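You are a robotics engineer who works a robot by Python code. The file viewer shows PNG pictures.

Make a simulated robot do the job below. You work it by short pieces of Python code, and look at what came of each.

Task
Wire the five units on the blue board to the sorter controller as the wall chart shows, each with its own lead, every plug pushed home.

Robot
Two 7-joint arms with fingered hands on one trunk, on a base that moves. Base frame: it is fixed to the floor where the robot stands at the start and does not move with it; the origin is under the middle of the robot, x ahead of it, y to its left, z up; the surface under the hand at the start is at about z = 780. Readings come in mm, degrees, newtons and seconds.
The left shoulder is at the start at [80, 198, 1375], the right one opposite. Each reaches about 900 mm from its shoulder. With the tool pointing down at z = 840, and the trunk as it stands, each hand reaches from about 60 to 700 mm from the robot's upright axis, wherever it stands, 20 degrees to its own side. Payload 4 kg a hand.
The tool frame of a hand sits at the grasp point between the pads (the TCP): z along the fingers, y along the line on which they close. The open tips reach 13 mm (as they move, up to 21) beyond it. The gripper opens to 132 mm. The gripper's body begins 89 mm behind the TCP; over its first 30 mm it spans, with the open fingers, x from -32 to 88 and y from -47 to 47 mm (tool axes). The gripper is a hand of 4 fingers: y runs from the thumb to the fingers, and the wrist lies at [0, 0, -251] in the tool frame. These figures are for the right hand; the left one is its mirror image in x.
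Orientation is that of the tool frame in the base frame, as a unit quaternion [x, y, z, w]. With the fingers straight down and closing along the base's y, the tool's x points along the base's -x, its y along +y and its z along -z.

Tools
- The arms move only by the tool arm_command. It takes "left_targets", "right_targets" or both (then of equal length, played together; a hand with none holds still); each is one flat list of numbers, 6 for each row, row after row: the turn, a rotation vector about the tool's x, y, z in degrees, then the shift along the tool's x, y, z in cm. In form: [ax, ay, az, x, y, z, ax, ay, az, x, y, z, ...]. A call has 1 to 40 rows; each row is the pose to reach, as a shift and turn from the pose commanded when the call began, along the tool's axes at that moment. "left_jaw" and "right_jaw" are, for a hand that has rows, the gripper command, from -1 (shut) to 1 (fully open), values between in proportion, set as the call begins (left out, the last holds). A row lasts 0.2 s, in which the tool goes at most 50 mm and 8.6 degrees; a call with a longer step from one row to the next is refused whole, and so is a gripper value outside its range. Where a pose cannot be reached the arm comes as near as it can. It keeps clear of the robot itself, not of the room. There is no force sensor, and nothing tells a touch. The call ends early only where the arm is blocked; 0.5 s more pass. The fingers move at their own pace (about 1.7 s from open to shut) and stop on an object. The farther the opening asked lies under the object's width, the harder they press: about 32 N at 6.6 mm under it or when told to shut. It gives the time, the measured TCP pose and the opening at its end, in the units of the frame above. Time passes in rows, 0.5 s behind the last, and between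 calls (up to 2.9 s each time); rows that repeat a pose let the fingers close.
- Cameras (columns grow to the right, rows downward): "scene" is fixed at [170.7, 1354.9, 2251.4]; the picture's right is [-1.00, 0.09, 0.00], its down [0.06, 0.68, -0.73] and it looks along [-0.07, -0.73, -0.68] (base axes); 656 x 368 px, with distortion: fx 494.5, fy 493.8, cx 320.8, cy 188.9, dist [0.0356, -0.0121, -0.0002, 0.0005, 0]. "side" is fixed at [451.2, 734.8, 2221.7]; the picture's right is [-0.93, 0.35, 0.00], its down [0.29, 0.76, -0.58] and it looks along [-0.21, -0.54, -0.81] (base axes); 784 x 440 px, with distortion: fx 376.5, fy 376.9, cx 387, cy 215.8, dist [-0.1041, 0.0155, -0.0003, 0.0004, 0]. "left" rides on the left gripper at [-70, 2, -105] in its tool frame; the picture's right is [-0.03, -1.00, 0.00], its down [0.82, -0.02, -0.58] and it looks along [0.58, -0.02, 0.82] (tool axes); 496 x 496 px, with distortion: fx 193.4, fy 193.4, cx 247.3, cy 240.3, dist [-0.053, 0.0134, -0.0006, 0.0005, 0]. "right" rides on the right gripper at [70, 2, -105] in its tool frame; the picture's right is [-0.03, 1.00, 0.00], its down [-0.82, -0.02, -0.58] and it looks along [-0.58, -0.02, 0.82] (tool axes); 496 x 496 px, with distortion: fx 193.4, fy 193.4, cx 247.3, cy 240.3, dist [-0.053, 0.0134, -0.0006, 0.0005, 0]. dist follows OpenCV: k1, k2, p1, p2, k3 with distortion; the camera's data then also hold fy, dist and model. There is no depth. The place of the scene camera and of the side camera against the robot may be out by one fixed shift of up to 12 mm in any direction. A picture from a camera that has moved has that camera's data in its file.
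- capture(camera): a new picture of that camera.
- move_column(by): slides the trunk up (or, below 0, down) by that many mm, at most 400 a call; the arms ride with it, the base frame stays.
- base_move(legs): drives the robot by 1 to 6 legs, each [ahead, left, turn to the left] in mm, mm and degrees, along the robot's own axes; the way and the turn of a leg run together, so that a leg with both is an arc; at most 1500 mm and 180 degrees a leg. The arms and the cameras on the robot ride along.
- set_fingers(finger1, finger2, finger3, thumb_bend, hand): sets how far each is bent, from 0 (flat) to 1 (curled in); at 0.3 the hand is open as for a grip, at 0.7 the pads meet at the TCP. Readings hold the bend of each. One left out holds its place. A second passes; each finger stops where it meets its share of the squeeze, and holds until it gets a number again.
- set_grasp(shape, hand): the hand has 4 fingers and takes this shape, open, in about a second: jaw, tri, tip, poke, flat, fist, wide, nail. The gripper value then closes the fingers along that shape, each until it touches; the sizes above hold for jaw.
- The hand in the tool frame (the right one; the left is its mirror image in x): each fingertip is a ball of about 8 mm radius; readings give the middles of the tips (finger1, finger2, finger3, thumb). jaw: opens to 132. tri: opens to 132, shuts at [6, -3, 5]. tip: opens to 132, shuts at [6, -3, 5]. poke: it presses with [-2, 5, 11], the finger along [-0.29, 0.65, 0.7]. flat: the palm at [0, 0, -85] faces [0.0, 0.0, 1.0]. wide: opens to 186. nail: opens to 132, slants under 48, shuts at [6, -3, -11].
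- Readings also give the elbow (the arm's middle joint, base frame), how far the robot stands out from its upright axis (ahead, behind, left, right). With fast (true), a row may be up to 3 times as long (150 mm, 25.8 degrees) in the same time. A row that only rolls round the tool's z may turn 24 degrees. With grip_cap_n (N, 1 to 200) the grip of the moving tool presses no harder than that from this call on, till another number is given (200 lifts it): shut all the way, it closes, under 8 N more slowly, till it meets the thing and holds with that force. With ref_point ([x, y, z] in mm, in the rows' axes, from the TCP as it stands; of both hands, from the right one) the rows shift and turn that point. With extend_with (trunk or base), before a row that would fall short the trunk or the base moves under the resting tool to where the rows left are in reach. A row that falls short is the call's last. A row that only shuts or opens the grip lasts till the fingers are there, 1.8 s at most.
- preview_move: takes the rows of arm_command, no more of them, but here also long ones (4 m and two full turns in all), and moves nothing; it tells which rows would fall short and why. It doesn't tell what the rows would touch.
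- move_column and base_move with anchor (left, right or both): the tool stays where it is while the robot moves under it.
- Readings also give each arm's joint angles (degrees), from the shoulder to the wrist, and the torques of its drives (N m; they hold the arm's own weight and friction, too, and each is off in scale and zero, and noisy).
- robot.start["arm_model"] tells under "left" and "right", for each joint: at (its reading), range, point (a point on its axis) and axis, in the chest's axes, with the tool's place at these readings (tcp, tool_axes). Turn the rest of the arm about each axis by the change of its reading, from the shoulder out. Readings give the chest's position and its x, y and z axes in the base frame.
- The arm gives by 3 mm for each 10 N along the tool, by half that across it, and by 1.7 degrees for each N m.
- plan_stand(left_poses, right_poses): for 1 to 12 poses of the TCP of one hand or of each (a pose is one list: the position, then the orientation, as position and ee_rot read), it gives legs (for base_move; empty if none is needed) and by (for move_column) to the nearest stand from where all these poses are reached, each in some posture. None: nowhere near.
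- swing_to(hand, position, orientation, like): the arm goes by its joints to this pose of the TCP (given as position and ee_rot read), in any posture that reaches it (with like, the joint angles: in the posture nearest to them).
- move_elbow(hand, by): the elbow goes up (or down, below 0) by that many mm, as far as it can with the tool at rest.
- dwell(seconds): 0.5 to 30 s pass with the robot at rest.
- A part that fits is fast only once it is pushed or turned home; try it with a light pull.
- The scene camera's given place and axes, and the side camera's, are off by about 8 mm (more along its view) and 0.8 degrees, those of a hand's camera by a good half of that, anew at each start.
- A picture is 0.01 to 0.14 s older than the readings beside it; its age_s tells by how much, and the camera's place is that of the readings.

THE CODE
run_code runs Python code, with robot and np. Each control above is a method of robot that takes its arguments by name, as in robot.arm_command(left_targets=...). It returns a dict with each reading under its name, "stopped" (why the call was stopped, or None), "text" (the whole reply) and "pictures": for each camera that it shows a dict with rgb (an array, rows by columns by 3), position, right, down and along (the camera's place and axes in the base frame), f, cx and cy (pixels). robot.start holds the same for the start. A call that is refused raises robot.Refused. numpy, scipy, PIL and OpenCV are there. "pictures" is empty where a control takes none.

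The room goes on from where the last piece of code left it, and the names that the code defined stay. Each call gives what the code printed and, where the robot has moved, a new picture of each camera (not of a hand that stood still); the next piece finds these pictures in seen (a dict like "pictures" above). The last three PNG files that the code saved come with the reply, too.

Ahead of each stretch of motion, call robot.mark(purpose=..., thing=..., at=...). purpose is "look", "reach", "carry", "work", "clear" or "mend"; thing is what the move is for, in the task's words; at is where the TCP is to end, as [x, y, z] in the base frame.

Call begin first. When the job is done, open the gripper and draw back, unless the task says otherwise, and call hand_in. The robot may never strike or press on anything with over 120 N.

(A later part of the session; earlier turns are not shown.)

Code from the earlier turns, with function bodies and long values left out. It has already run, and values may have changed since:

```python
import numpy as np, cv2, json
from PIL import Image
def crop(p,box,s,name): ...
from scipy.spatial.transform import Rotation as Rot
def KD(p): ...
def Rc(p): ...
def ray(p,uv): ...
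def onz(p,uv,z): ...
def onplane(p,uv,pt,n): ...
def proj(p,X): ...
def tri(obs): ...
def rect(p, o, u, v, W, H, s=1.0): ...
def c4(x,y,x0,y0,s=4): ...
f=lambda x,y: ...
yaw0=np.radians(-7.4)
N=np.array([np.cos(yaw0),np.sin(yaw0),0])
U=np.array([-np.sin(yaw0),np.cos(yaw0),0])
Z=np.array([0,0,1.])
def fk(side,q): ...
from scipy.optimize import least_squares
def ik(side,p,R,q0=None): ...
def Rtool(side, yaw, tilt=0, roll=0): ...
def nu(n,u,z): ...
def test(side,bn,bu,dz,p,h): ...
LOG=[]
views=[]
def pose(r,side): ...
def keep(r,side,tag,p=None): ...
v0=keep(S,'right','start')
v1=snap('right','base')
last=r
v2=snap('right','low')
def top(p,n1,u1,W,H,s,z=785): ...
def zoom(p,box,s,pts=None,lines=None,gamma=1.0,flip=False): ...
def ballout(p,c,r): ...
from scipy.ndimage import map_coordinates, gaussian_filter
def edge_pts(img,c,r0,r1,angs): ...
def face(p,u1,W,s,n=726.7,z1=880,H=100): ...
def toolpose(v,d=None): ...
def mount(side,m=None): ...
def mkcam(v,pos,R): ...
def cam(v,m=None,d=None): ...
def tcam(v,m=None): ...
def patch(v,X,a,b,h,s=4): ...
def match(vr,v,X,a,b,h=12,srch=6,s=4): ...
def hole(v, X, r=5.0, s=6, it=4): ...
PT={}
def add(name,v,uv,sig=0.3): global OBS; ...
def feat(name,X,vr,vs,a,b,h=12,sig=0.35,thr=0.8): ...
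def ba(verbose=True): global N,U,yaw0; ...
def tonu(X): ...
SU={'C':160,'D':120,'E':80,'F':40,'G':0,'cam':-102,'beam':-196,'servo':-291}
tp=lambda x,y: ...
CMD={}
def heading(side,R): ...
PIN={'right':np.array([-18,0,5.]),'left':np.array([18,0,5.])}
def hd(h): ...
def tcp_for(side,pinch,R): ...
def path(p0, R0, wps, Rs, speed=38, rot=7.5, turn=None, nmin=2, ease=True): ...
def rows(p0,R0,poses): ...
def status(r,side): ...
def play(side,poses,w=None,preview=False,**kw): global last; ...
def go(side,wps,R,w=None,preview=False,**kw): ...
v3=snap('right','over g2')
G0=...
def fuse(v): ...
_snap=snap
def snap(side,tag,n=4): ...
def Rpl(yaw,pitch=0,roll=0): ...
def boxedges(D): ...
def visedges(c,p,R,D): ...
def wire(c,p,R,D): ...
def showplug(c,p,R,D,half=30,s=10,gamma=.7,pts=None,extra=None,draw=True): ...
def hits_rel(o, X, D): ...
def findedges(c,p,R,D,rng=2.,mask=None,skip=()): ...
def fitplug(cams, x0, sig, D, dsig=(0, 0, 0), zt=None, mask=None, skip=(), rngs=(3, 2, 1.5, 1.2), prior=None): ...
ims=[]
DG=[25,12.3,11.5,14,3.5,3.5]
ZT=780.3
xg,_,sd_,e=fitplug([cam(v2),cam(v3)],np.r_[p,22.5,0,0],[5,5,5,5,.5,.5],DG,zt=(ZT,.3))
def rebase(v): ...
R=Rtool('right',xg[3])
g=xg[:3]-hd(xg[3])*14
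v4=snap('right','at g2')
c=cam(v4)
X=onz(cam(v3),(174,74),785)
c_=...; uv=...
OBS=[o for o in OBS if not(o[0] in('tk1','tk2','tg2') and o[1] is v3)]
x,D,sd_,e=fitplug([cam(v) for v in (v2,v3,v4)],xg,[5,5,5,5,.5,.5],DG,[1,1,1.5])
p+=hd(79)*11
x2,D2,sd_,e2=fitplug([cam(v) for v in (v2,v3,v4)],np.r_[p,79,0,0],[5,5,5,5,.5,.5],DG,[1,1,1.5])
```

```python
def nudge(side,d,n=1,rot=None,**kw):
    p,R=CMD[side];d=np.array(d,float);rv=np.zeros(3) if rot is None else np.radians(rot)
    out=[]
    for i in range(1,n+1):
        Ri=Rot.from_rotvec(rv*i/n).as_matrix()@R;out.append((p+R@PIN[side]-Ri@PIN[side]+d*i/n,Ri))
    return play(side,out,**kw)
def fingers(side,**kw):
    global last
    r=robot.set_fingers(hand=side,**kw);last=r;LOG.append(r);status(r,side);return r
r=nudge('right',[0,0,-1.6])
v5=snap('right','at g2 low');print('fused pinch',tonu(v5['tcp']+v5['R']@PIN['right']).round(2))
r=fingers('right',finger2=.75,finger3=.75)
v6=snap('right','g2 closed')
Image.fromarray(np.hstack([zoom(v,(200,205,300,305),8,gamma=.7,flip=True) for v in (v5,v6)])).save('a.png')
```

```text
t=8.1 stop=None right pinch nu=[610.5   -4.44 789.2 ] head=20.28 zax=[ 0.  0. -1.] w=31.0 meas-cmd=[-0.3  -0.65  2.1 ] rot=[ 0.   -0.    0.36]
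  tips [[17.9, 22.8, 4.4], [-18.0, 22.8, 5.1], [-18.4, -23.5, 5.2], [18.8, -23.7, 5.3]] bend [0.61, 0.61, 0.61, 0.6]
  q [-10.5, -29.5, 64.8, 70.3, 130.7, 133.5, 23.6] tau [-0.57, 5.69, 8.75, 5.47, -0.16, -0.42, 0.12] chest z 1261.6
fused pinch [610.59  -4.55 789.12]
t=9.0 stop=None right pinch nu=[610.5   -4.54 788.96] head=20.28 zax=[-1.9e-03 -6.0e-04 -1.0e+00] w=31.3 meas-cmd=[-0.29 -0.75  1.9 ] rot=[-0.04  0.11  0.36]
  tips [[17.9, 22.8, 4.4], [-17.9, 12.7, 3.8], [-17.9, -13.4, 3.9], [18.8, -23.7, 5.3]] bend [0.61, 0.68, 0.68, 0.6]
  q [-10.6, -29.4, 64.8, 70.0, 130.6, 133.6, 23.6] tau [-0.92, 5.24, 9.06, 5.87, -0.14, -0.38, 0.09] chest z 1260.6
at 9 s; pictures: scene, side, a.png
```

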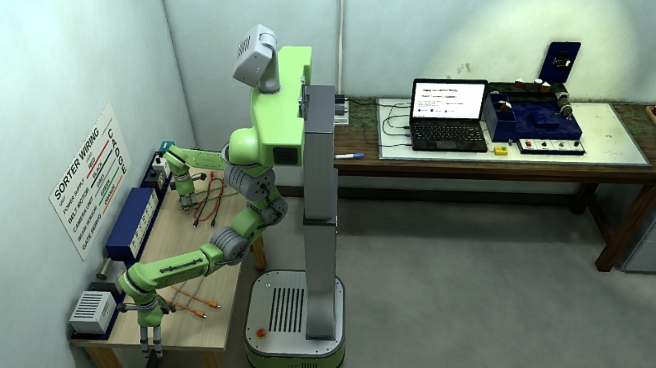

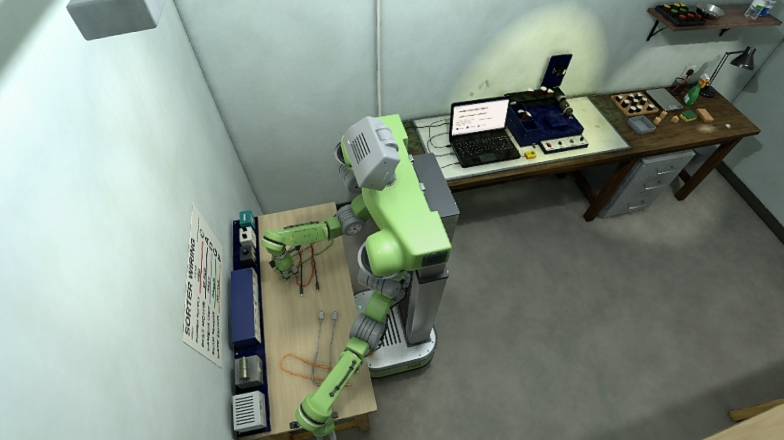

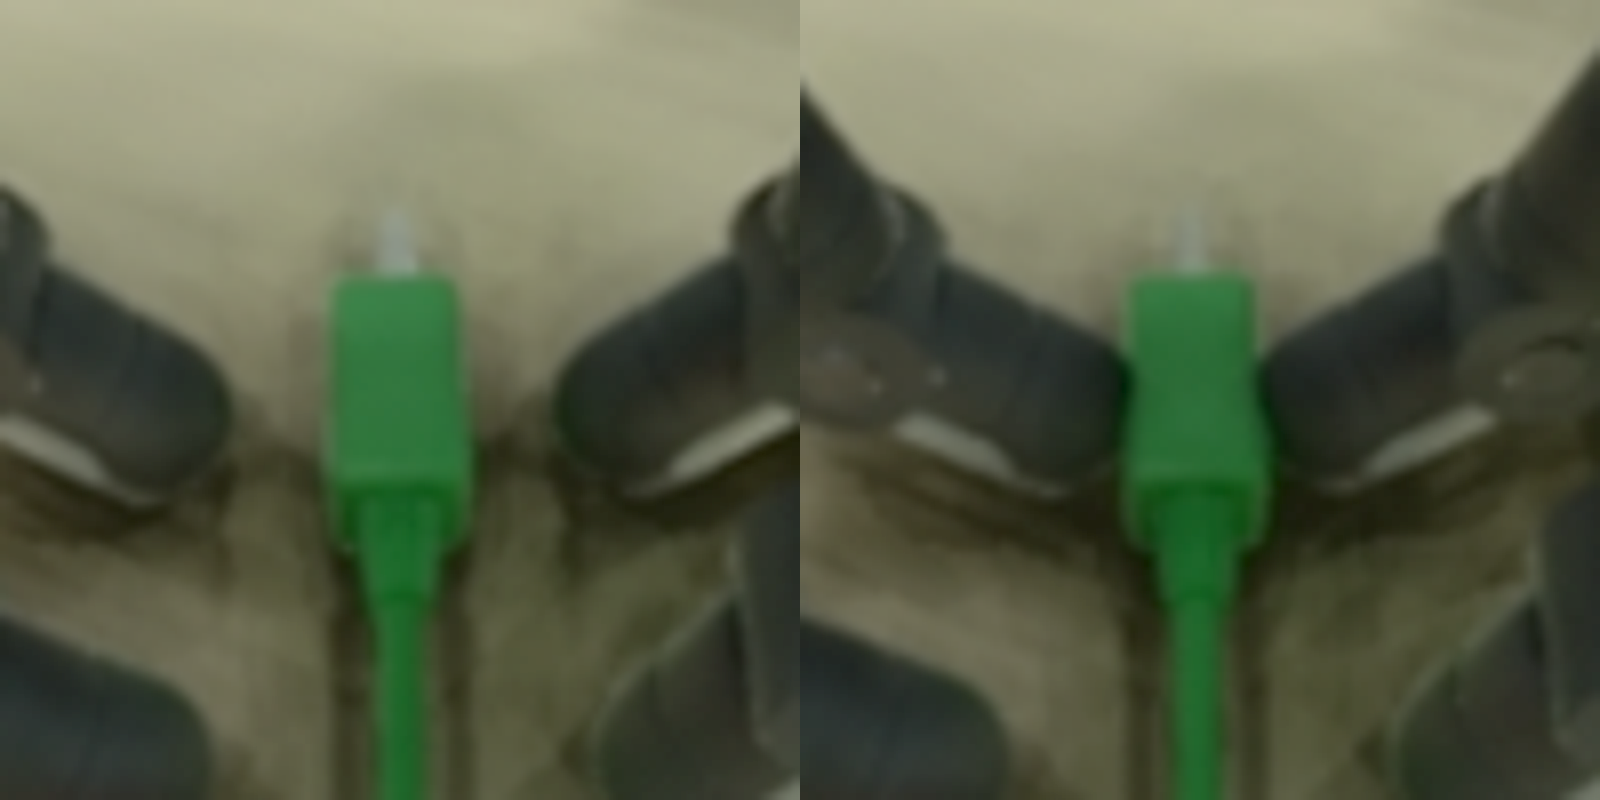

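```python
DG=[25,12.0,12.0,14,3.5,3.5];ZT=780.6
def gcam(v):
    # camera in the grip frame: origin at the front pinch, x ahead, z up
    t,R=mount(v['side']);A=Rtool(v['side'],0);return mkcam(v,A@(t-PIN[v['side']]),A@R)
def grip2base(side,p,R):
    A=Rtool(side,0);return p+R@PIN[side],R@A.T
pz=grip2base('right',*toolpose(v5))[0][2]
H0,_,sd_,e0=fitplug([gcam(v5)],[14.5,0,ZT+6-pz,1,0,0],[4,3,.3,5,.5,.5],DG);print('open',H0.round(2),sd_.round(2))
H1,_,sd_,e1=fitplug([gcam(v6)],H0,[2,2,.5,3,1,1],DG);print('closed',H1.round(2),sd_.round(2))
HEAD=np.degrees(yaw0)
R=Rtool('right',HEAD);tg=PT['G']-N*(H1[0]+14+14)-Z*H1[2]
p0=grip2base('right',*CMD['right'])[0]
robot.mark(purpose='carry',thing='green lead plug to socket G',at=tcp_for('right',tg,R).tolist())
r=go('right',[p0+Z*35,tg-N*35+Z*3,tg],R,speed=16)
v7=snap('right','g2 pre G')
H2,_,sd_,e2=fitplug([gcam(v7)],H1,[1,1,1,3,10,2],DG);print('air',H2.round(2),sd_.round(2))
Image.fromarray(np.hstack([showplug(gcam(v),H[:3],Rpl(*H[3:]),DG,36,8,pts=e[0]) for v,H,e in [(v5,H0,e0),(v6,H1,e1),(v7,H2,e2)]])).save('a.png')
Image.fromarray(zoom(v7,(180,215,320,355),8,gamma=.8,flip=True)).save('b.png')
```

```text
open [13.63 -0.35 -2.53  1.61 -0.26 -0.05] [0.31 0.14 0.29 0.48 0.45 0.49 0.   0.   0.  ]
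closed [13.82 -0.25 -2.43  0.52 -0.44 -0.35] [0.46 0.17 0.44 0.47 0.64 0.86 0.   0.   0.  ]
t=11.2 stop=None right pinch nu=[682.29   2.31 831.77] head=-7.80 zax=[-0.0019 -0.0021 -1.    ] w=31.7 meas-cmd=[ 0.13 -1.99 -0.49] rot=[-0.12  0.11  0.11]
  tips [[17.9, 22.8, 4.4], [-17.9, 12.7, 3.8], [-17.9, -13.4, 3.9], [18.8, -23.7, 5.3]] bend [0.61, 0.68, 0.67, 0.6]
  q [-11.0, -11.1, 61.3, 60.3, 123.4, 143.3, 45.1] tau [-1.47, 10.43, 12.14, 7.07, -0.05, -0.23, 0.12] chest z 1261.3
air [15.45  0.24 -0.34  1.7  13.34 -1.85] [0.65 0.25 0.58 0.61 1.3  1.64 0.   0.   0.  ]
at 13 s; pictures: scene, right, side, a.png, b.png
```

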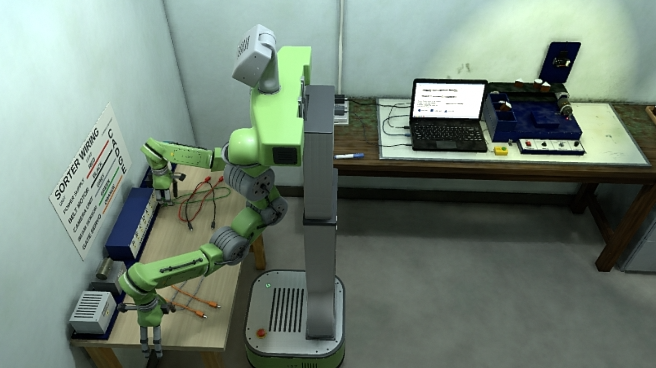

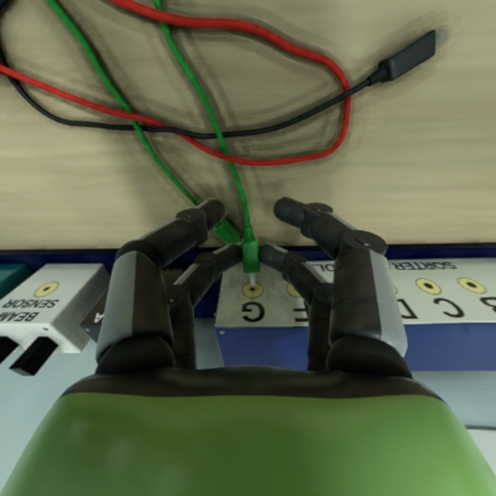

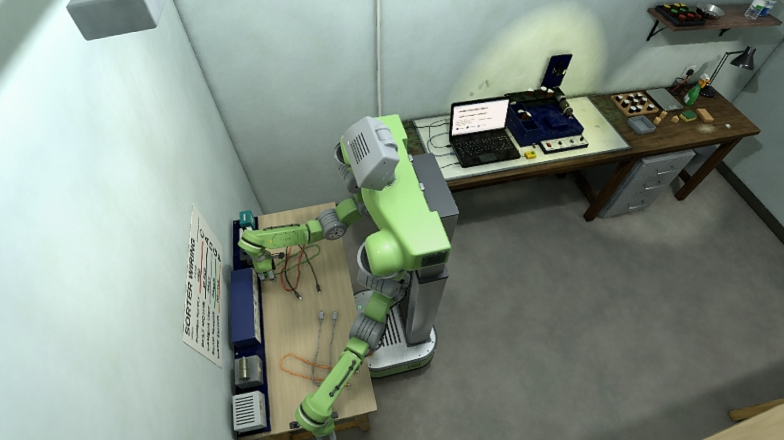

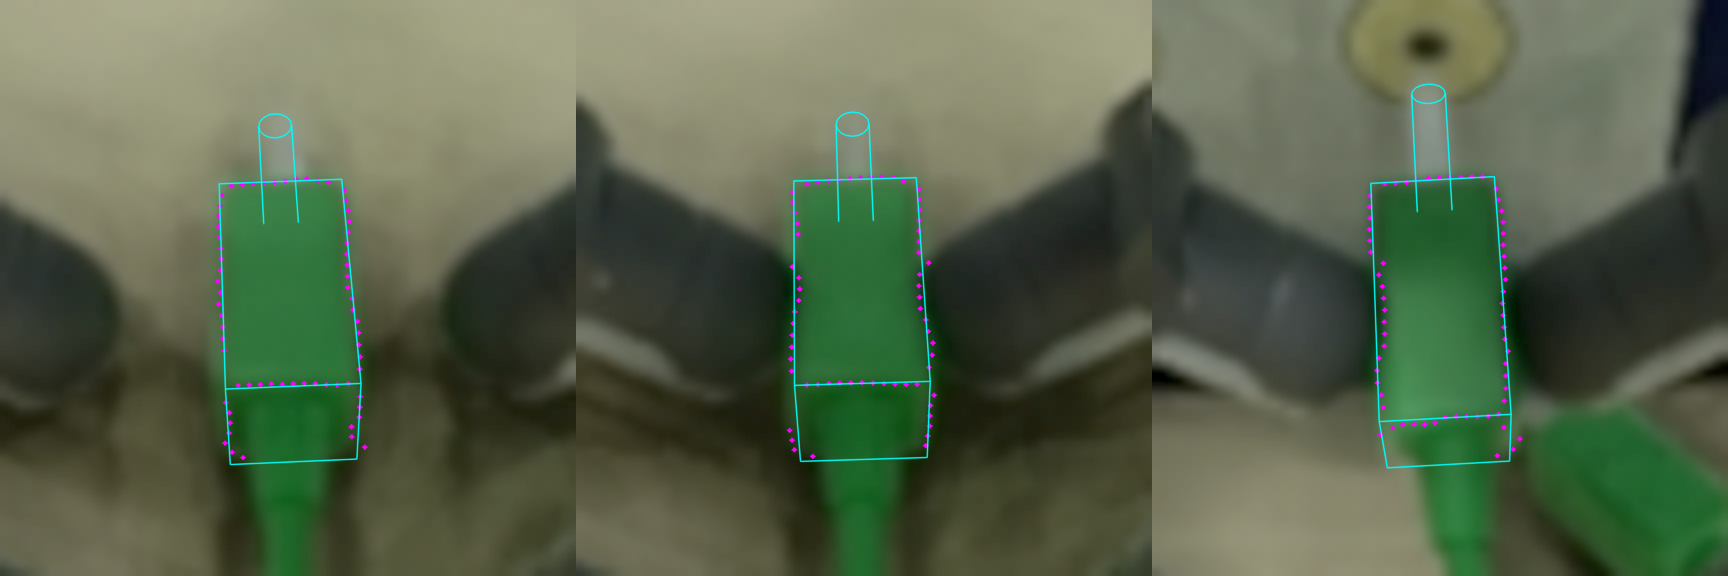

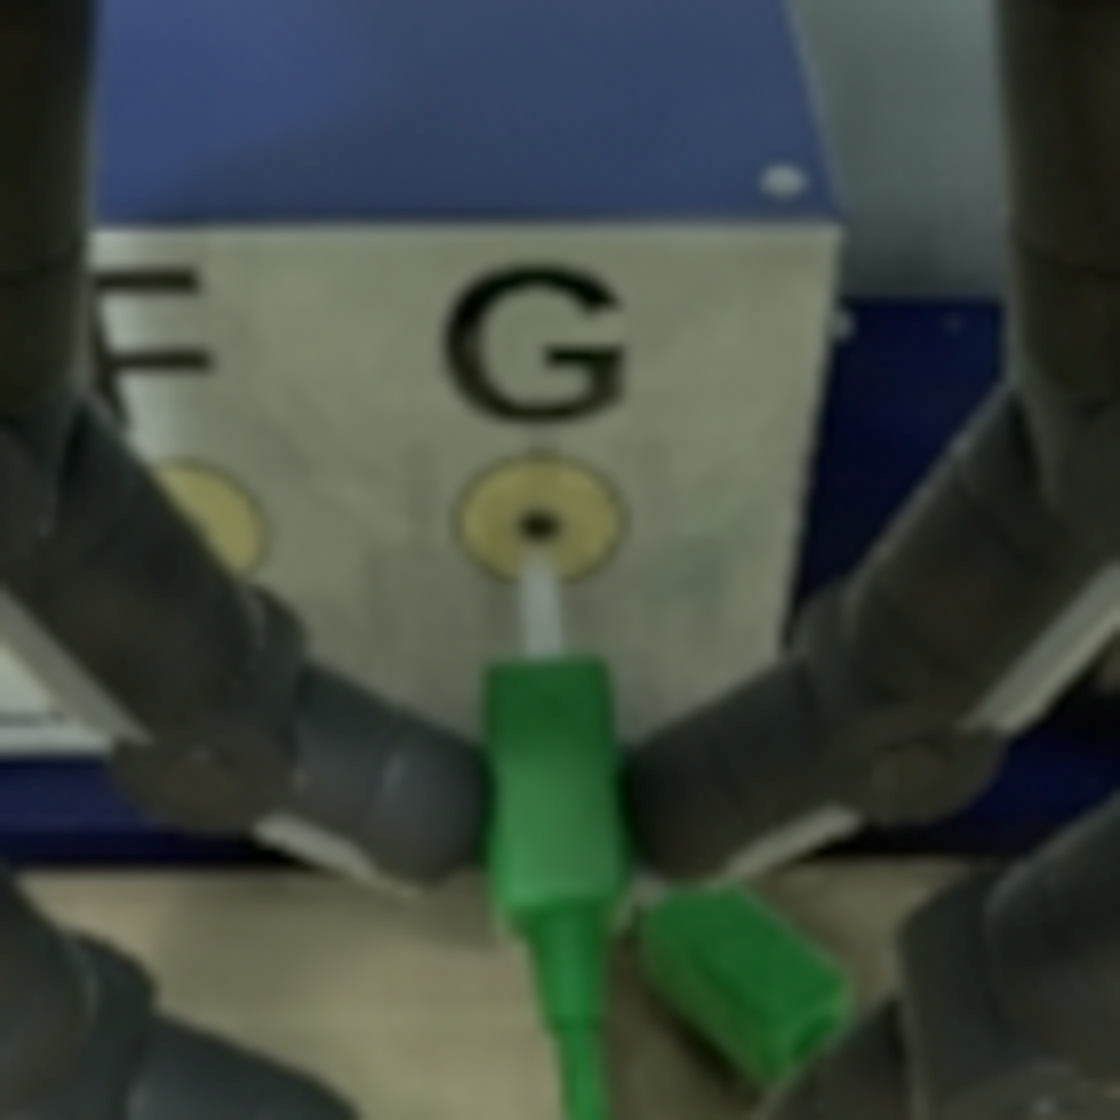

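```python
v8=snap('right','g2 pre G b')
def inhand(H,pitch,dyaw=0,dy=0,piv=(0,0,1.1)):
    piv=np.array(piv);R0=Rpl(*H[3:]);R=Rpl(H[3]+dyaw,pitch,H[5]);return np.r_[piv+R@R0.T@(H[:3]-piv)+[0,dy,0],H[3]+dyaw,pitch,H[5]]
ims=[]
for pt in (20,30,40):
    H=inhand(H1,pt,1.5,0.3);ims.append(showplug(gcam(v8),H[:3],Rpl(*H[3:]),DG,36,8))
Image.fromarray(np.hstack(ims)).save('a.png')
Image.fromarray(np.hstack([zoom(p,(225,215,280,305),10,gamma=.8,flip=True) for p in (v7,seen['right'],v8)])).save('b.png')
print(np.abs(v7['rgb'].astype(float)-v8['rgb'])[215:305,225:280].mean())
print(v7['position'],v8['position'])
```

```text
3.5952861952861954
[589.8 -75.8 940.5] [589.8 -75.8 940.5]
at 17 s; pictures: a.png, b.png
```

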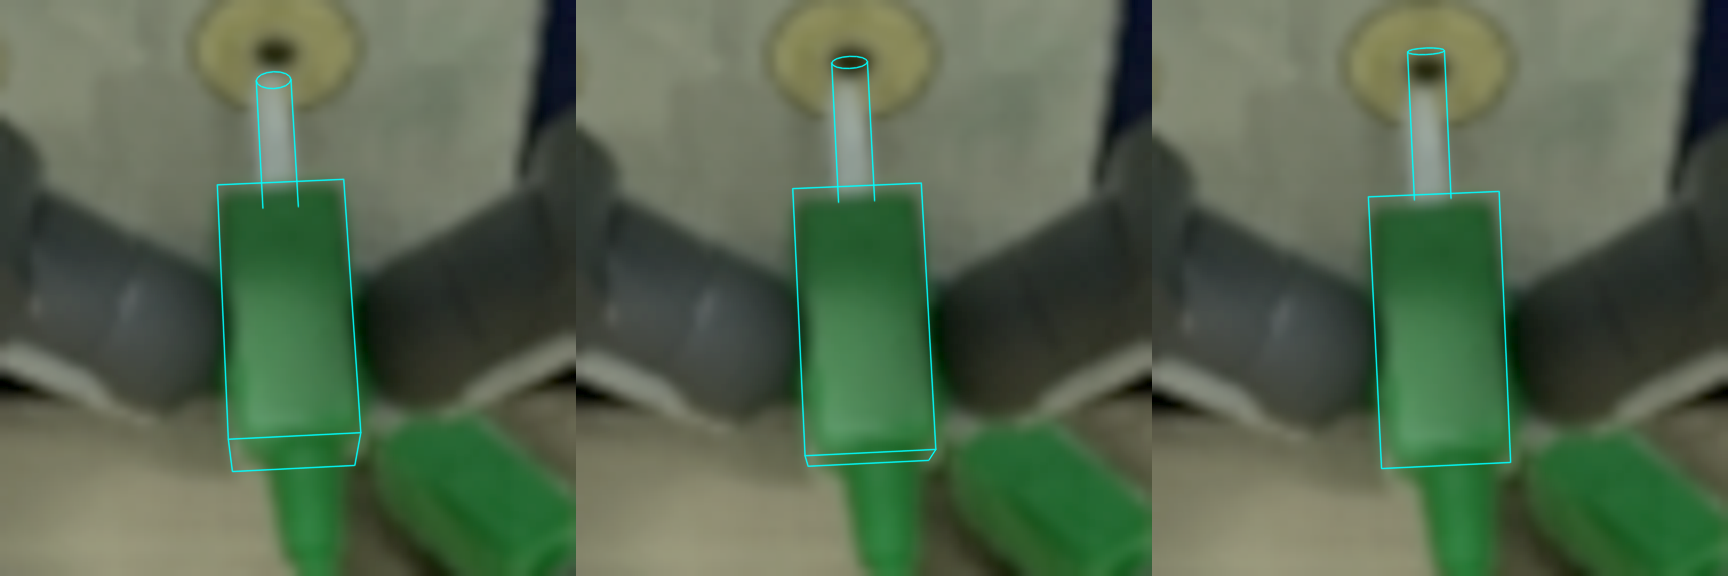

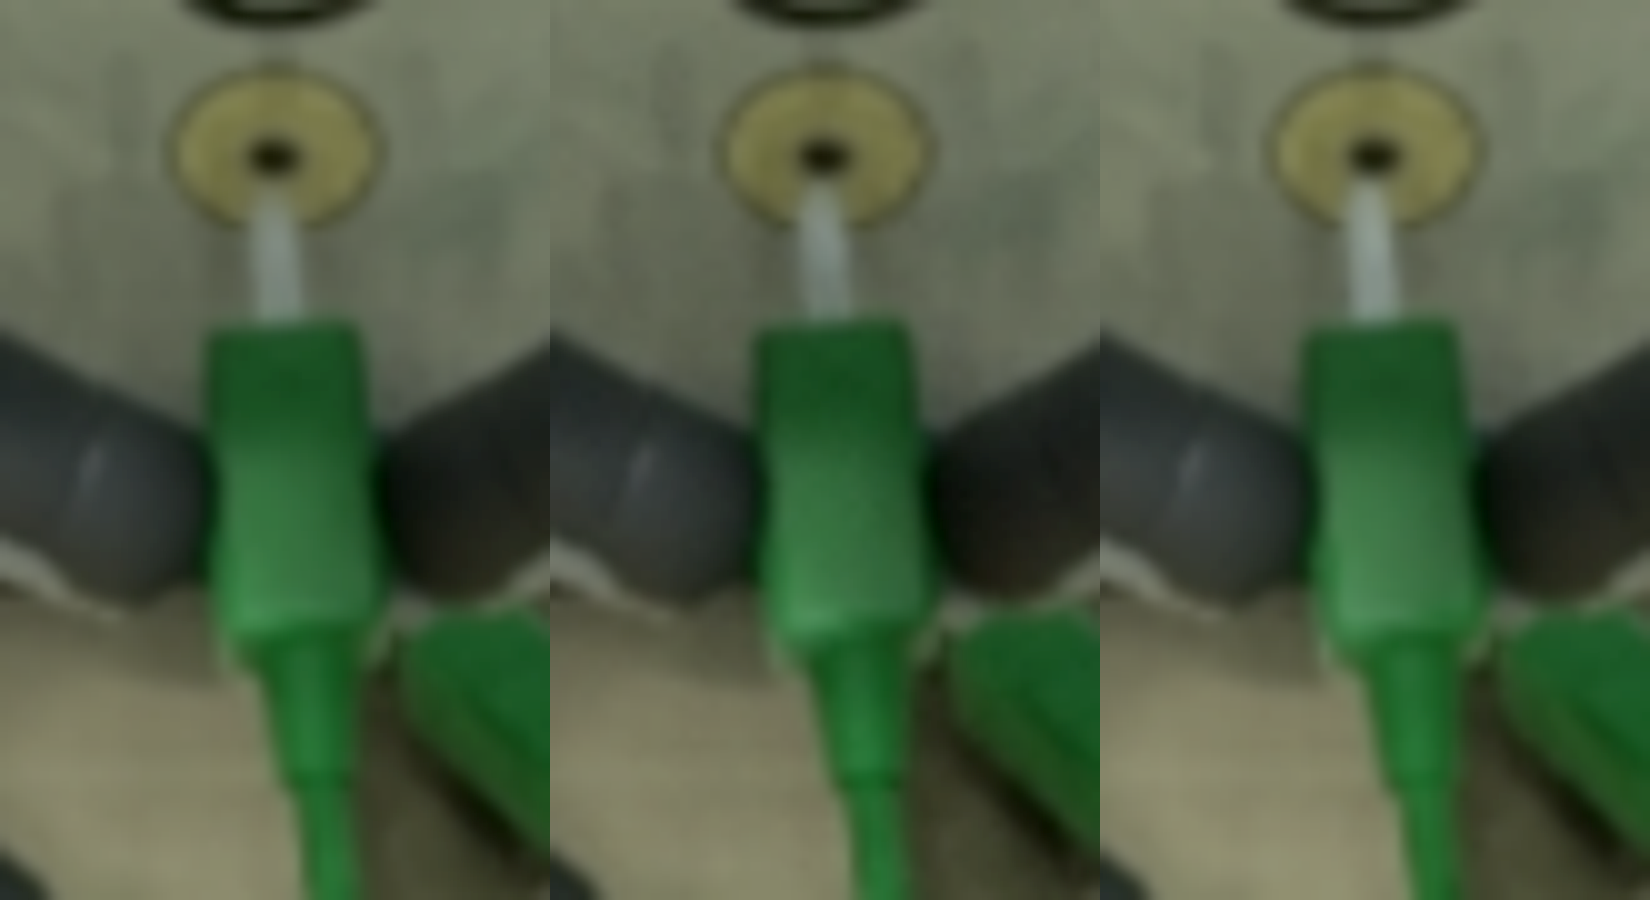

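```python
ims=[]
for i in range(6):
    c=robot.capture(camera='right');p=c['pictures']['right'];print(c['text'],c.get('taken'))
    b=p['rgb'][...,2].astype(float)[272:292,251:255].mean(1);print(np.round(b).astype(int))
    ims.append(zoom(p,(235,215,270,300),8,gamma=.8,flip=True))
Image.fromarray(np.hstack(ims)).save('a.png')
SU.update(B=205,A=245)
PT['B']=PT['G']+U*200;PT['A']=PT['G']+U*240
for k in ['G','C','B','A','beam']: add(k,v7,hole(v7,PT[k],r=4 if k=='G' else 5),.3)
uv,c_=match(v3,v7,PT['_LG'],-U,-Z,11);print(c_);add('_LG',v7,uv,.35)
ba()
Image.fromarray(np.vstack([face(cam(v7),280,530,3,n=724),face(cam(v3),280,530,3,n=724)])).save('b.png')
```

```text
taken 
[ 55  88 102 106 106 107 109 112 114 112 109 106 101  92  73  42  16   8
  23  43]
taken 
[ 64 100 116 119 120 120 123 126 128 126 124 121 114 104  83  49  19  12
  27  49]
taken 
[ 60  95 111 114 114 116 118 121 122 122 118 115 110 100  79  46  18  10
  26  48]
taken 
[ 55  89 104 105 106 108 110 112 114 114 111 108 102  92  73  42  15   8
  23  42]
taken 
[ 60  93 109 111 112 113 115 118 119 118 115 112 107  97  77  44  18  10
  25  46]
taken 
[ 53  84  98 101 101 102 104 106 108 107 104 102  96  88  70  40  14   8
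  21  40]
code12:35: RuntimeWarning: invalid value encountered in divide
  w=np.clip(lo+.7*(hi-lo)-g,0,None)*m;c=np.array([(w*xx).sum(),(w*yy).sum()])/w.sum()
Traceback (most recent call last):
  File "code21", line 10, in <module>
    for k in ['G','C','B','A','beam']: add(k,v7,hole(v7,PT[k],r=4 if k=='G' else 5),.3)
                                                ~~~~^^^^^^^^^^^^^^^^^^^^^^^^^^^^^^^
  File "code12", line 34, in hole
    m=np.hypot(xx-c[0],yy-c[1])<r;lo=g[m].min();hi=np.percentile(g[m],80)
                                     ~~~~~~~~^^
ValueError: zero-size array to reduction operation minimum which has no identity
at 18 s; pictures: a.png
```

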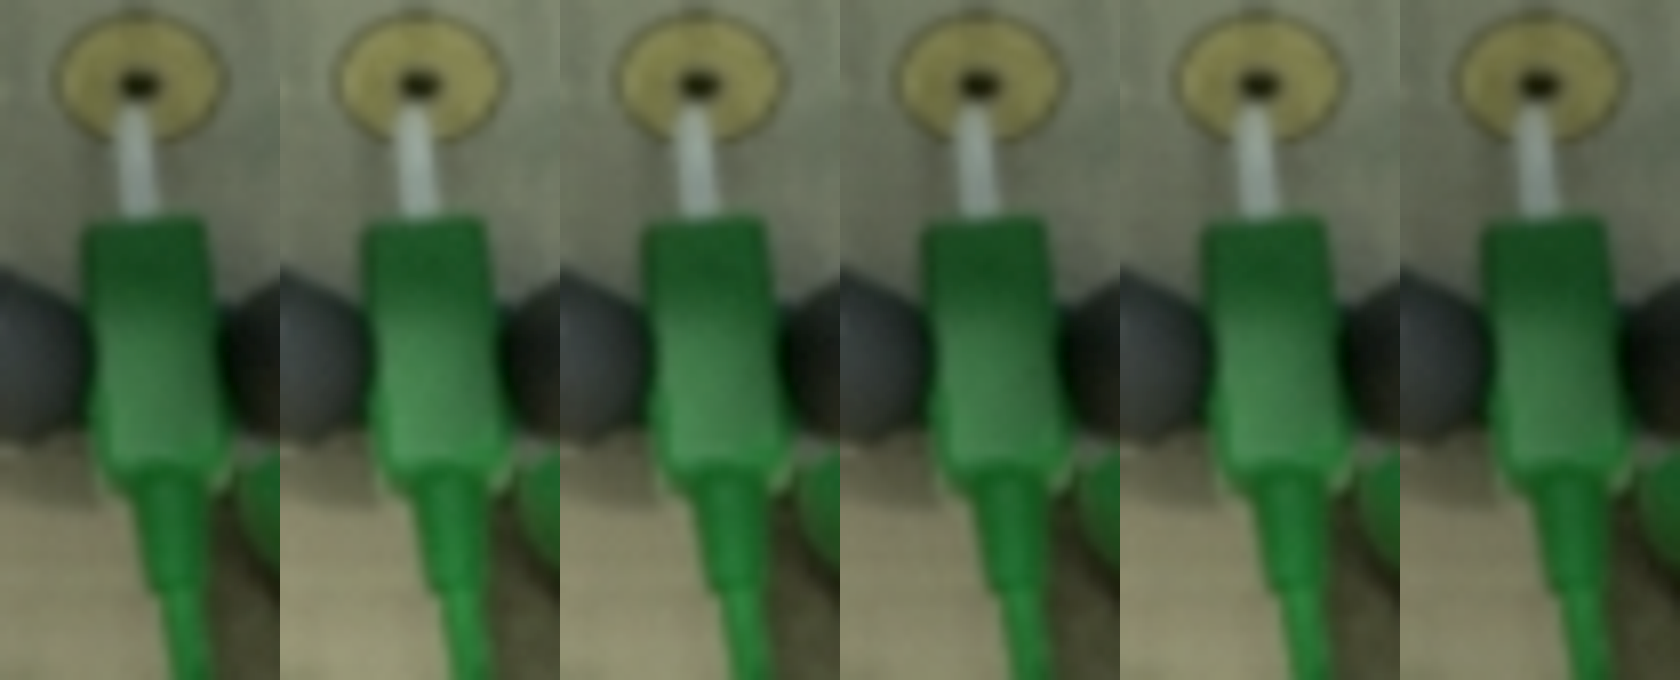

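```python
del PT['A']
add('beam',v7,hole(v7,PT['beam']),.3)
uv,c_=match(v3,v7,PT['_LG'],-U,-Z,11);print(c_);add('_LG',v7,uv,.35)
ba()
Image.fromarray(np.vstack([face(cam(v7),280,530,3,n=724),face(cam(v3),280,530,3,n=724)])).save('b.png')
v9=snap('right','g2 pre G c',8);v9['d']=v7['d']
ims=[]
for pt in (16,22,28):
    H=inhand(H1,pt,2.2,0.3);ims.append(showplug(gcam(v9),H[:3],Rpl(*H[3:]),DG,40,7,extra=[proj(gcam(v9),H[:3]+np.array([[-35,-3,0],[-35,3,0]])@Rpl(*H[3:]).T)]))
H=H1;ims.append(showplug(gcam(v6),H[:3],Rpl(*H[3:]),DG,40,7,extra=[proj(gcam(v9),H[:3]+np.array([[-35,-3,0],[-35,3,0]])@Rpl(*H[3:]).T)]))
Image.fromarray(np.vstack([np.hstack(ims[:2]),np.hstack(ims[2:])])).save('a.png')
```

```text
0.9759496
right mount [  74.48    0.61 -108.81] [0.35 0.08 0.14] sd [0.36 0.33 0.59 0.09 0.08 0.1 ]
left mount [ -68.81    0.29 -106.38] [ 0.16 -0.3   0.2 ] sd [0.8  1.14 0.77 0.35 0.38 0.21]
rad 8.1 yaw -7.95 0.21
('start', 'right', {}, np.float64(0.2))
('base', 'right', {}, np.float64(0.24))
('low', 'right', {'xa': [-0.5, -1.35], 'xb': [1.02, 1.17]}, np.float64(0.31))
('over g2', 'right', {}, np.float64(0.22))
('at g2', 'right', {}, np.float64(0.22))
('g2 pre G', 'right', {}, np.float64(0.05))
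B [724.2 204.8 829.9] [0.63 0.45 0.71]
C [724.2 164.7 829.8] [0.55 0.44 0.7 ]
D [724.2 124.8 829.8] [0.51 0.43 0.71]
E [724.2  84.7 829.8] [0.5  0.42 0.71]
F [724.2  44.8 829.9] [0.52 0.41 0.71]
G [724.2   4.8 829.8] [0.57 0.38 0.7 ]
beam [ 726.2 -195.   828.3] [0.9  1.18 1.05]
cam [725.1 -99.3 828.8] [1.15 0.67 0.96]
servo [ 725.6 -288.1  828.3] [ 97.48 151.88  86.22]
tc1 [546.8  58.8 783.5] [0.65 0.64 1.57]
tc2 [ 535.3 -101.7  782.9] [0.51 0.76 1.81]
tc3 [485.8 -71.  782.9] [0.55 0.78 2.22]
tc4 [ 485.  -127.1  783.2] [0.56 1.03 1.98]
tc5 [ 538.7 -171.2  783.4] [0.77 1.43 2.18]
tc6 [563.5  39.3 783.6] [1.5  0.62 3.39]
tg1 [635.5 -49.2 786.4] [2.08 1.03 3.19]
tg2 [613.6  -2.4 787.9] [2.03 0.65 3.39]
tk1 [548.5  85.4 787.5] [1.39 1.   3.3 ]
tk2 [481.   81.9 784.8] [0.64 0.89 2.64]
tr1 [ 545.1 -205.5  787.5] [0.77 1.5  1.95]
tr2 [ 484.5 -190.1  783.7] [0.6  1.23 1.75]
xa [550.2 -36.3 782.4] [0.56 0.35 2.34]
xb [535.5 -42.7 785.8] [0.43 0.35 2.28]
xc [535.7 -74.1 782. ] [0.42 0.63 2.39]
xd [ 539.1 -100.6  784.1] [0.42 0.95 2.21]
at 18 s; pictures: b.png, a.png
```

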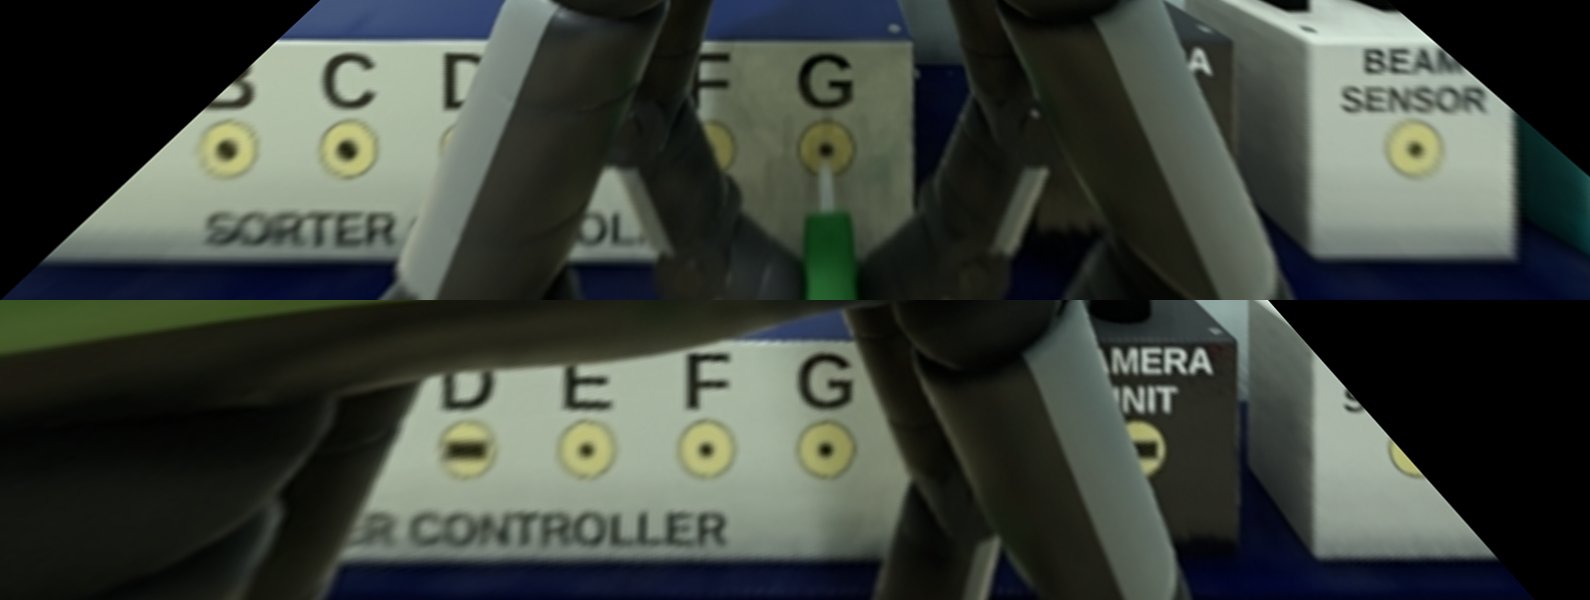

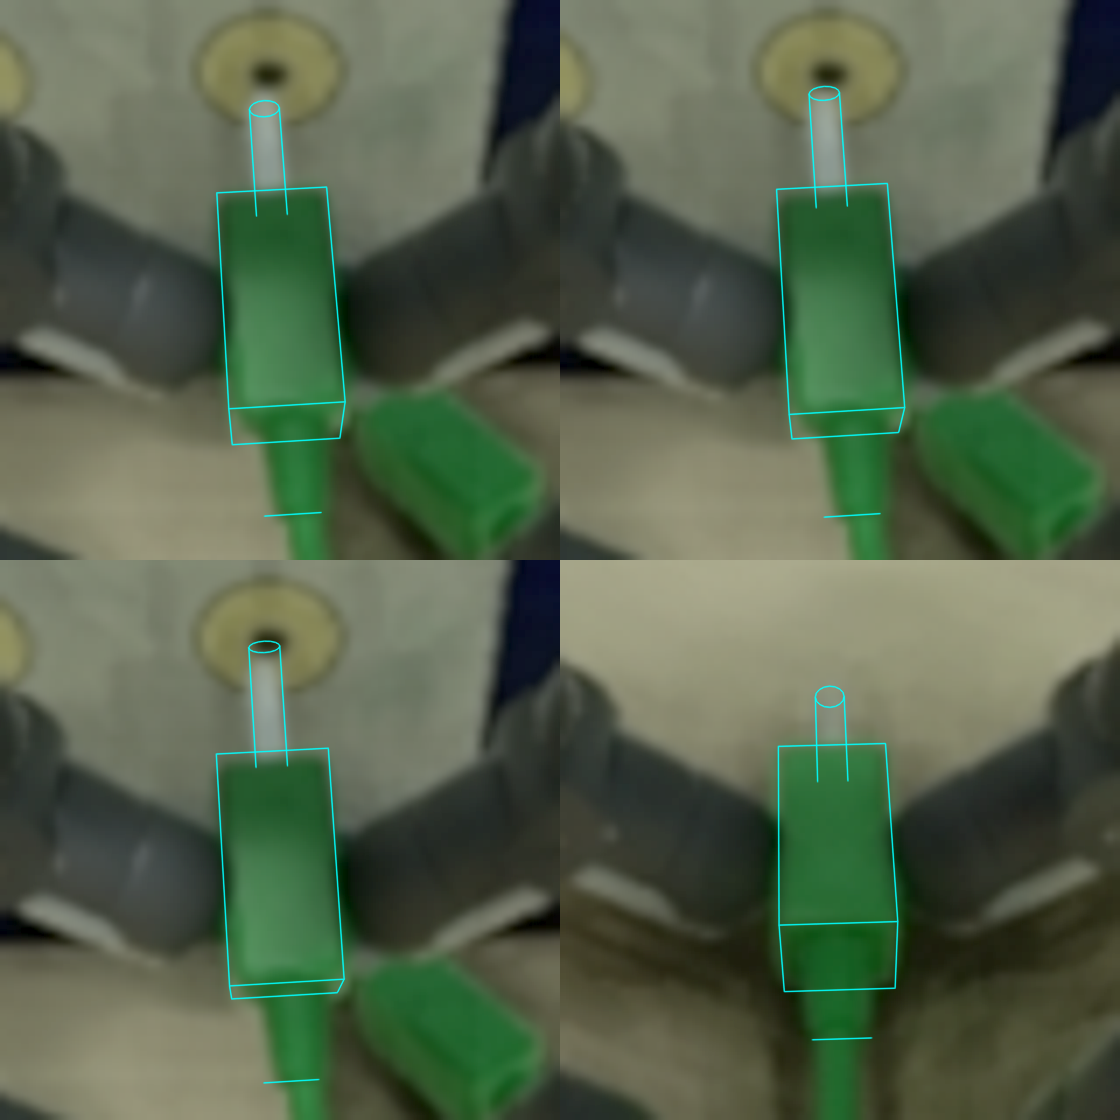

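```python
def pintip(c,H,D,back=3.5,show=False):
    # image place of the far end of the pin's outline, and of the pin's middle line; by the blue channel
    R=Rpl(*H[3:]);a=proj(c,H[:3]+R[:,0]*(D[3]-6));b=proj(c,H[:3]+R[:,0]*D[3]);t=(b-a)/np.linalg.norm(b-a);n=np.array([-t[1],t[0]])
    im=c['rgb'].astype(float);ch=im[...,2]/(im.sum(2)/3+20)
    rs=np.arange(-6,6.01,.1)
    pr=np.mean([map_coordinates(im[...,2],[(b-t*s+rs[:,None]*n)[:,1],(b-t*s+rs[:,None]*n)[:,0]],order=1) for s in (3,4,5)],0)
    w=np.clip(pr-(pr.max()+np.percentile(pr,20))/2,0,None);off=(w*rs).sum()/w.sum()
    ss=np.arange(-6,7.01,.1);Q=b+off*n+ss[:,None]*t
    pl_=gaussian_filter(map_coordinates(im[...,2],[Q[:,1],Q[:,0]],order=3),3)
    if show: print(pl_[::10].round(0))
    return b+off*n-4*t,Q[np.argmin(np.gradient(pl_))],t
def fitheld(v,Href,x0,D,tip=None,piv=(0,0,1.1),slip=(.8,.5),skip=(),tipc=None):
    c=gcam(v);piv=np.array(piv,float);l0=Rpl(*Href[3:]).T@(piv-Href[:3])
    def prior(x):
        R=Rpl(*x[3:6]);l=R.T@(piv-x[:3]);o=[(l[0]-l0[0])/slip[0],(l[2]-l0[2])/slip[1]]
        if tip is not None: o+=list((proj(c,x[:3]+R[:,0]*tipc)-tip)/[.2,.3])
        return np.array(o)
    def mask(u,X): return abs(X[0]-l0[0])<6.5 and abs(X[1])>3
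    H,_,sd_,e=fitplug([c],x0,[5,3,5,4,15,2],D,mask=mask,prior=prior,rngs=(2,1.5,1.2),skip=skip)
    l=Rpl(*H[3:]).T@(piv-H[:3]);print('held',H.round(2),'pivot in plug',l.round(2),'was',l0.round(2),'sd',sd_[:6].round(2))
    return H,e[0]
H=inhand(H1,23,2.5,.3)
mid,end,t=pintip(gcam(v9),H,DG,show=True);print(mid,end)
tipuv=end-t*2.4
H3,e=fitheld(v9,H1,H,DG,tipuv,tipc=13.3)
def tipbase(v,H,l):
    p,R=grip2base(v['side'],*toolpose(v));return p+R@(H[:3]+Rpl(*H[3:])[:,0]*l)
print('tip-G',tonu(tipbase(v9,H3,13.3)-PT['G']).round(2))
Image.fromarray(showplug(gcam(v9),H3[:3],Rpl(*H3[3:]),DG,40,12,pts=np.vstack([e,tipuv,end]))).save('a.png')
```

```text
[126. 125. 122. 118. 112.  98.  66.  29.   9.  12.  32.  48.  52.  52.]
[252.69885997 282.48663505] [252.99509505 286.67617498]
held [13.79  0.74  2.55  2.37 20.38 -0.05] pivot in plug [-13.44  -0.18   3.45] was [-13.84   0.35   3.43] sd [0.38 0.13 0.41 0.48 1.19 1.58]
tip-G [-15.9    0.59   9.3 ]
at 18 s; pictures: a.png
```

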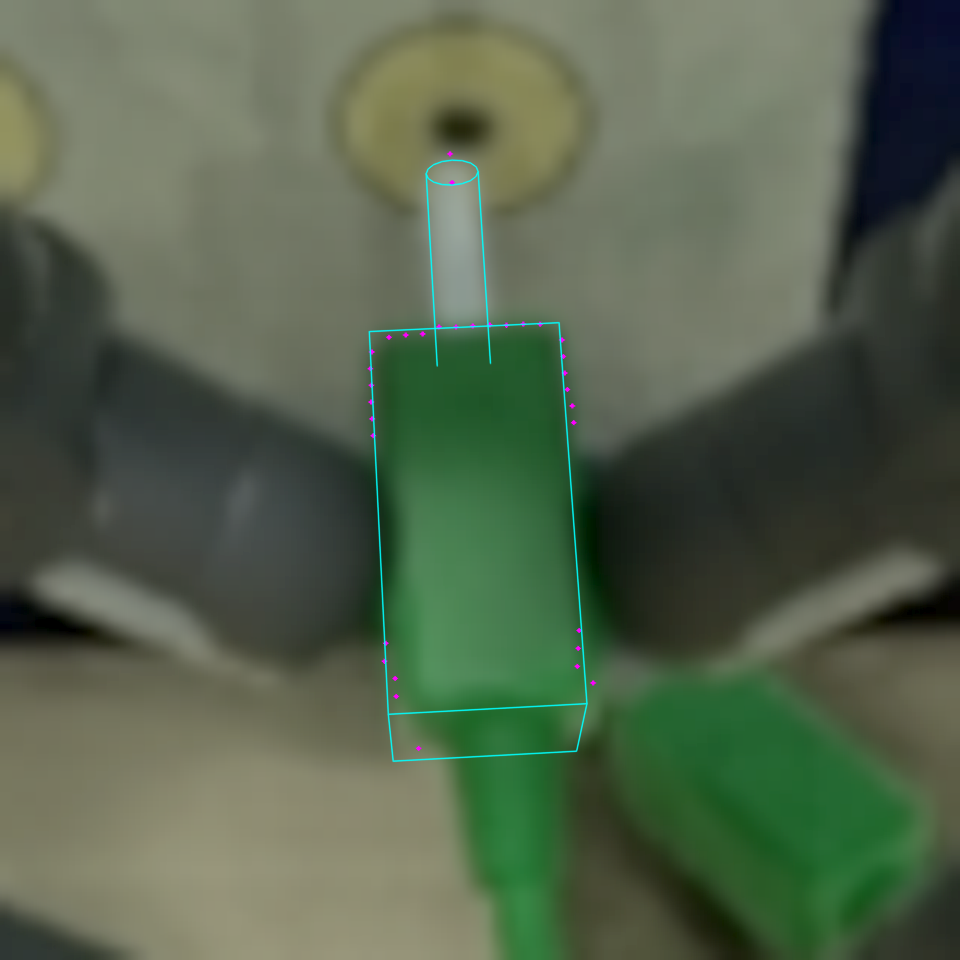

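```python
def place_tip(v,H,l,target,yawfix=True,n=3):
    # move so that the point l ahead of the plug's face comes to target
    side=v['side'];p,R=toolpose(v);tp_=tipbase(v,H,l)
    dyaw=(np.degrees(yaw0)-heading(side,R)-H[3]) if yawfix else 0
    Rz=Rot.from_euler('z',dyaw,degrees=True).as_matrix()
    CMD[side]=(p,R)
    return play(side,path(p,R,[target+Rz@(p-tp_)],Rz@R,nmin=n,speed=10))
r=place_tip(v9,H3,13.3,PT['G']-N*4.7)
va=snap('right','g2 near G',1);vb=snap('right','g2 near G b',4)
for v in (va,vb):
    mid,end,t=pintip(gcam(v),H3,DG,show=True);print(mid,end)
    H4,e=fitheld(v,H1,H3,DG,end-t*2.4,tipc=13.3);print('tip-G',tonu(tipbase(v,H4,13.3)-PT['G']).round(2))
Image.fromarray(np.hstack([showplug(gcam(vb),H4[:3],Rpl(*H4[3:]),DG,40,10,pts=np.vstack([e,end,proj(cam(vb),PT['G'])])),showplug(gcam(vb),H4[:3],Rpl(*H4[3:]),DG,40,10,draw=False)])).save('a.png')
```

```text
t=19.2 stop=None right pinch nu=[693.51   5.47 823.56] head=-10.33 zax=[-2.e-03 -1.e-04 -1.e+00] w=31.7 meas-cmd=[0.33 0.89 0.86] rot=[ 0.2   0.02 -0.  ]
  tips [[17.9, 22.8, 4.4], [-17.9, 12.7, 3.8], [-17.9, -13.4, 3.9], [18.8, -23.7, 5.3]] bend [0.61, 0.68, 0.67, 0.6]
  q [-10.9, -7.4, 57.0, 59.7, 125.5, 140.8, 49.4] tau [-1.27, 11.54, 12.07, 7.04, -0.16, -0.14, 0.15] chest z 1261.3
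[77. 75. 73. 70. 66. 61. 51. 33. 14.  2.  2. 15. 29. 33.]
[252.70894571 281.10654959] [253.01330853 286.09727732]
held [13.51  0.7   2.26  2.96 19.42 -0.29] pivot in plug [-1.314e+01 -1.000e-02  3.400e+00] was [-13.84   0.35   3.43] sd [0.4  0.13 0.41 0.39 1.26 1.57]
tip-G [-4.12  0.85  0.27]
[82. 82. 78. 76. 73. 67. 56. 38. 17.  6.  7. 18. 33. 37.]
[252.76341092 281.10322799] [253.07994825 286.29358483]
held [1.343e+01 7.300e-01 2.430e+00 2.830e+00 2.023e+01 2.000e-02] pivot in plug [-13.08  -0.07   3.4 ] was [-13.84   0.35   3.43] sd [0.39 0.13 0.4  0.4  1.25 1.57]
tip-G [-4.3   0.81  0.63]
at 19 s; pictures: scene, right, side, a.png
```

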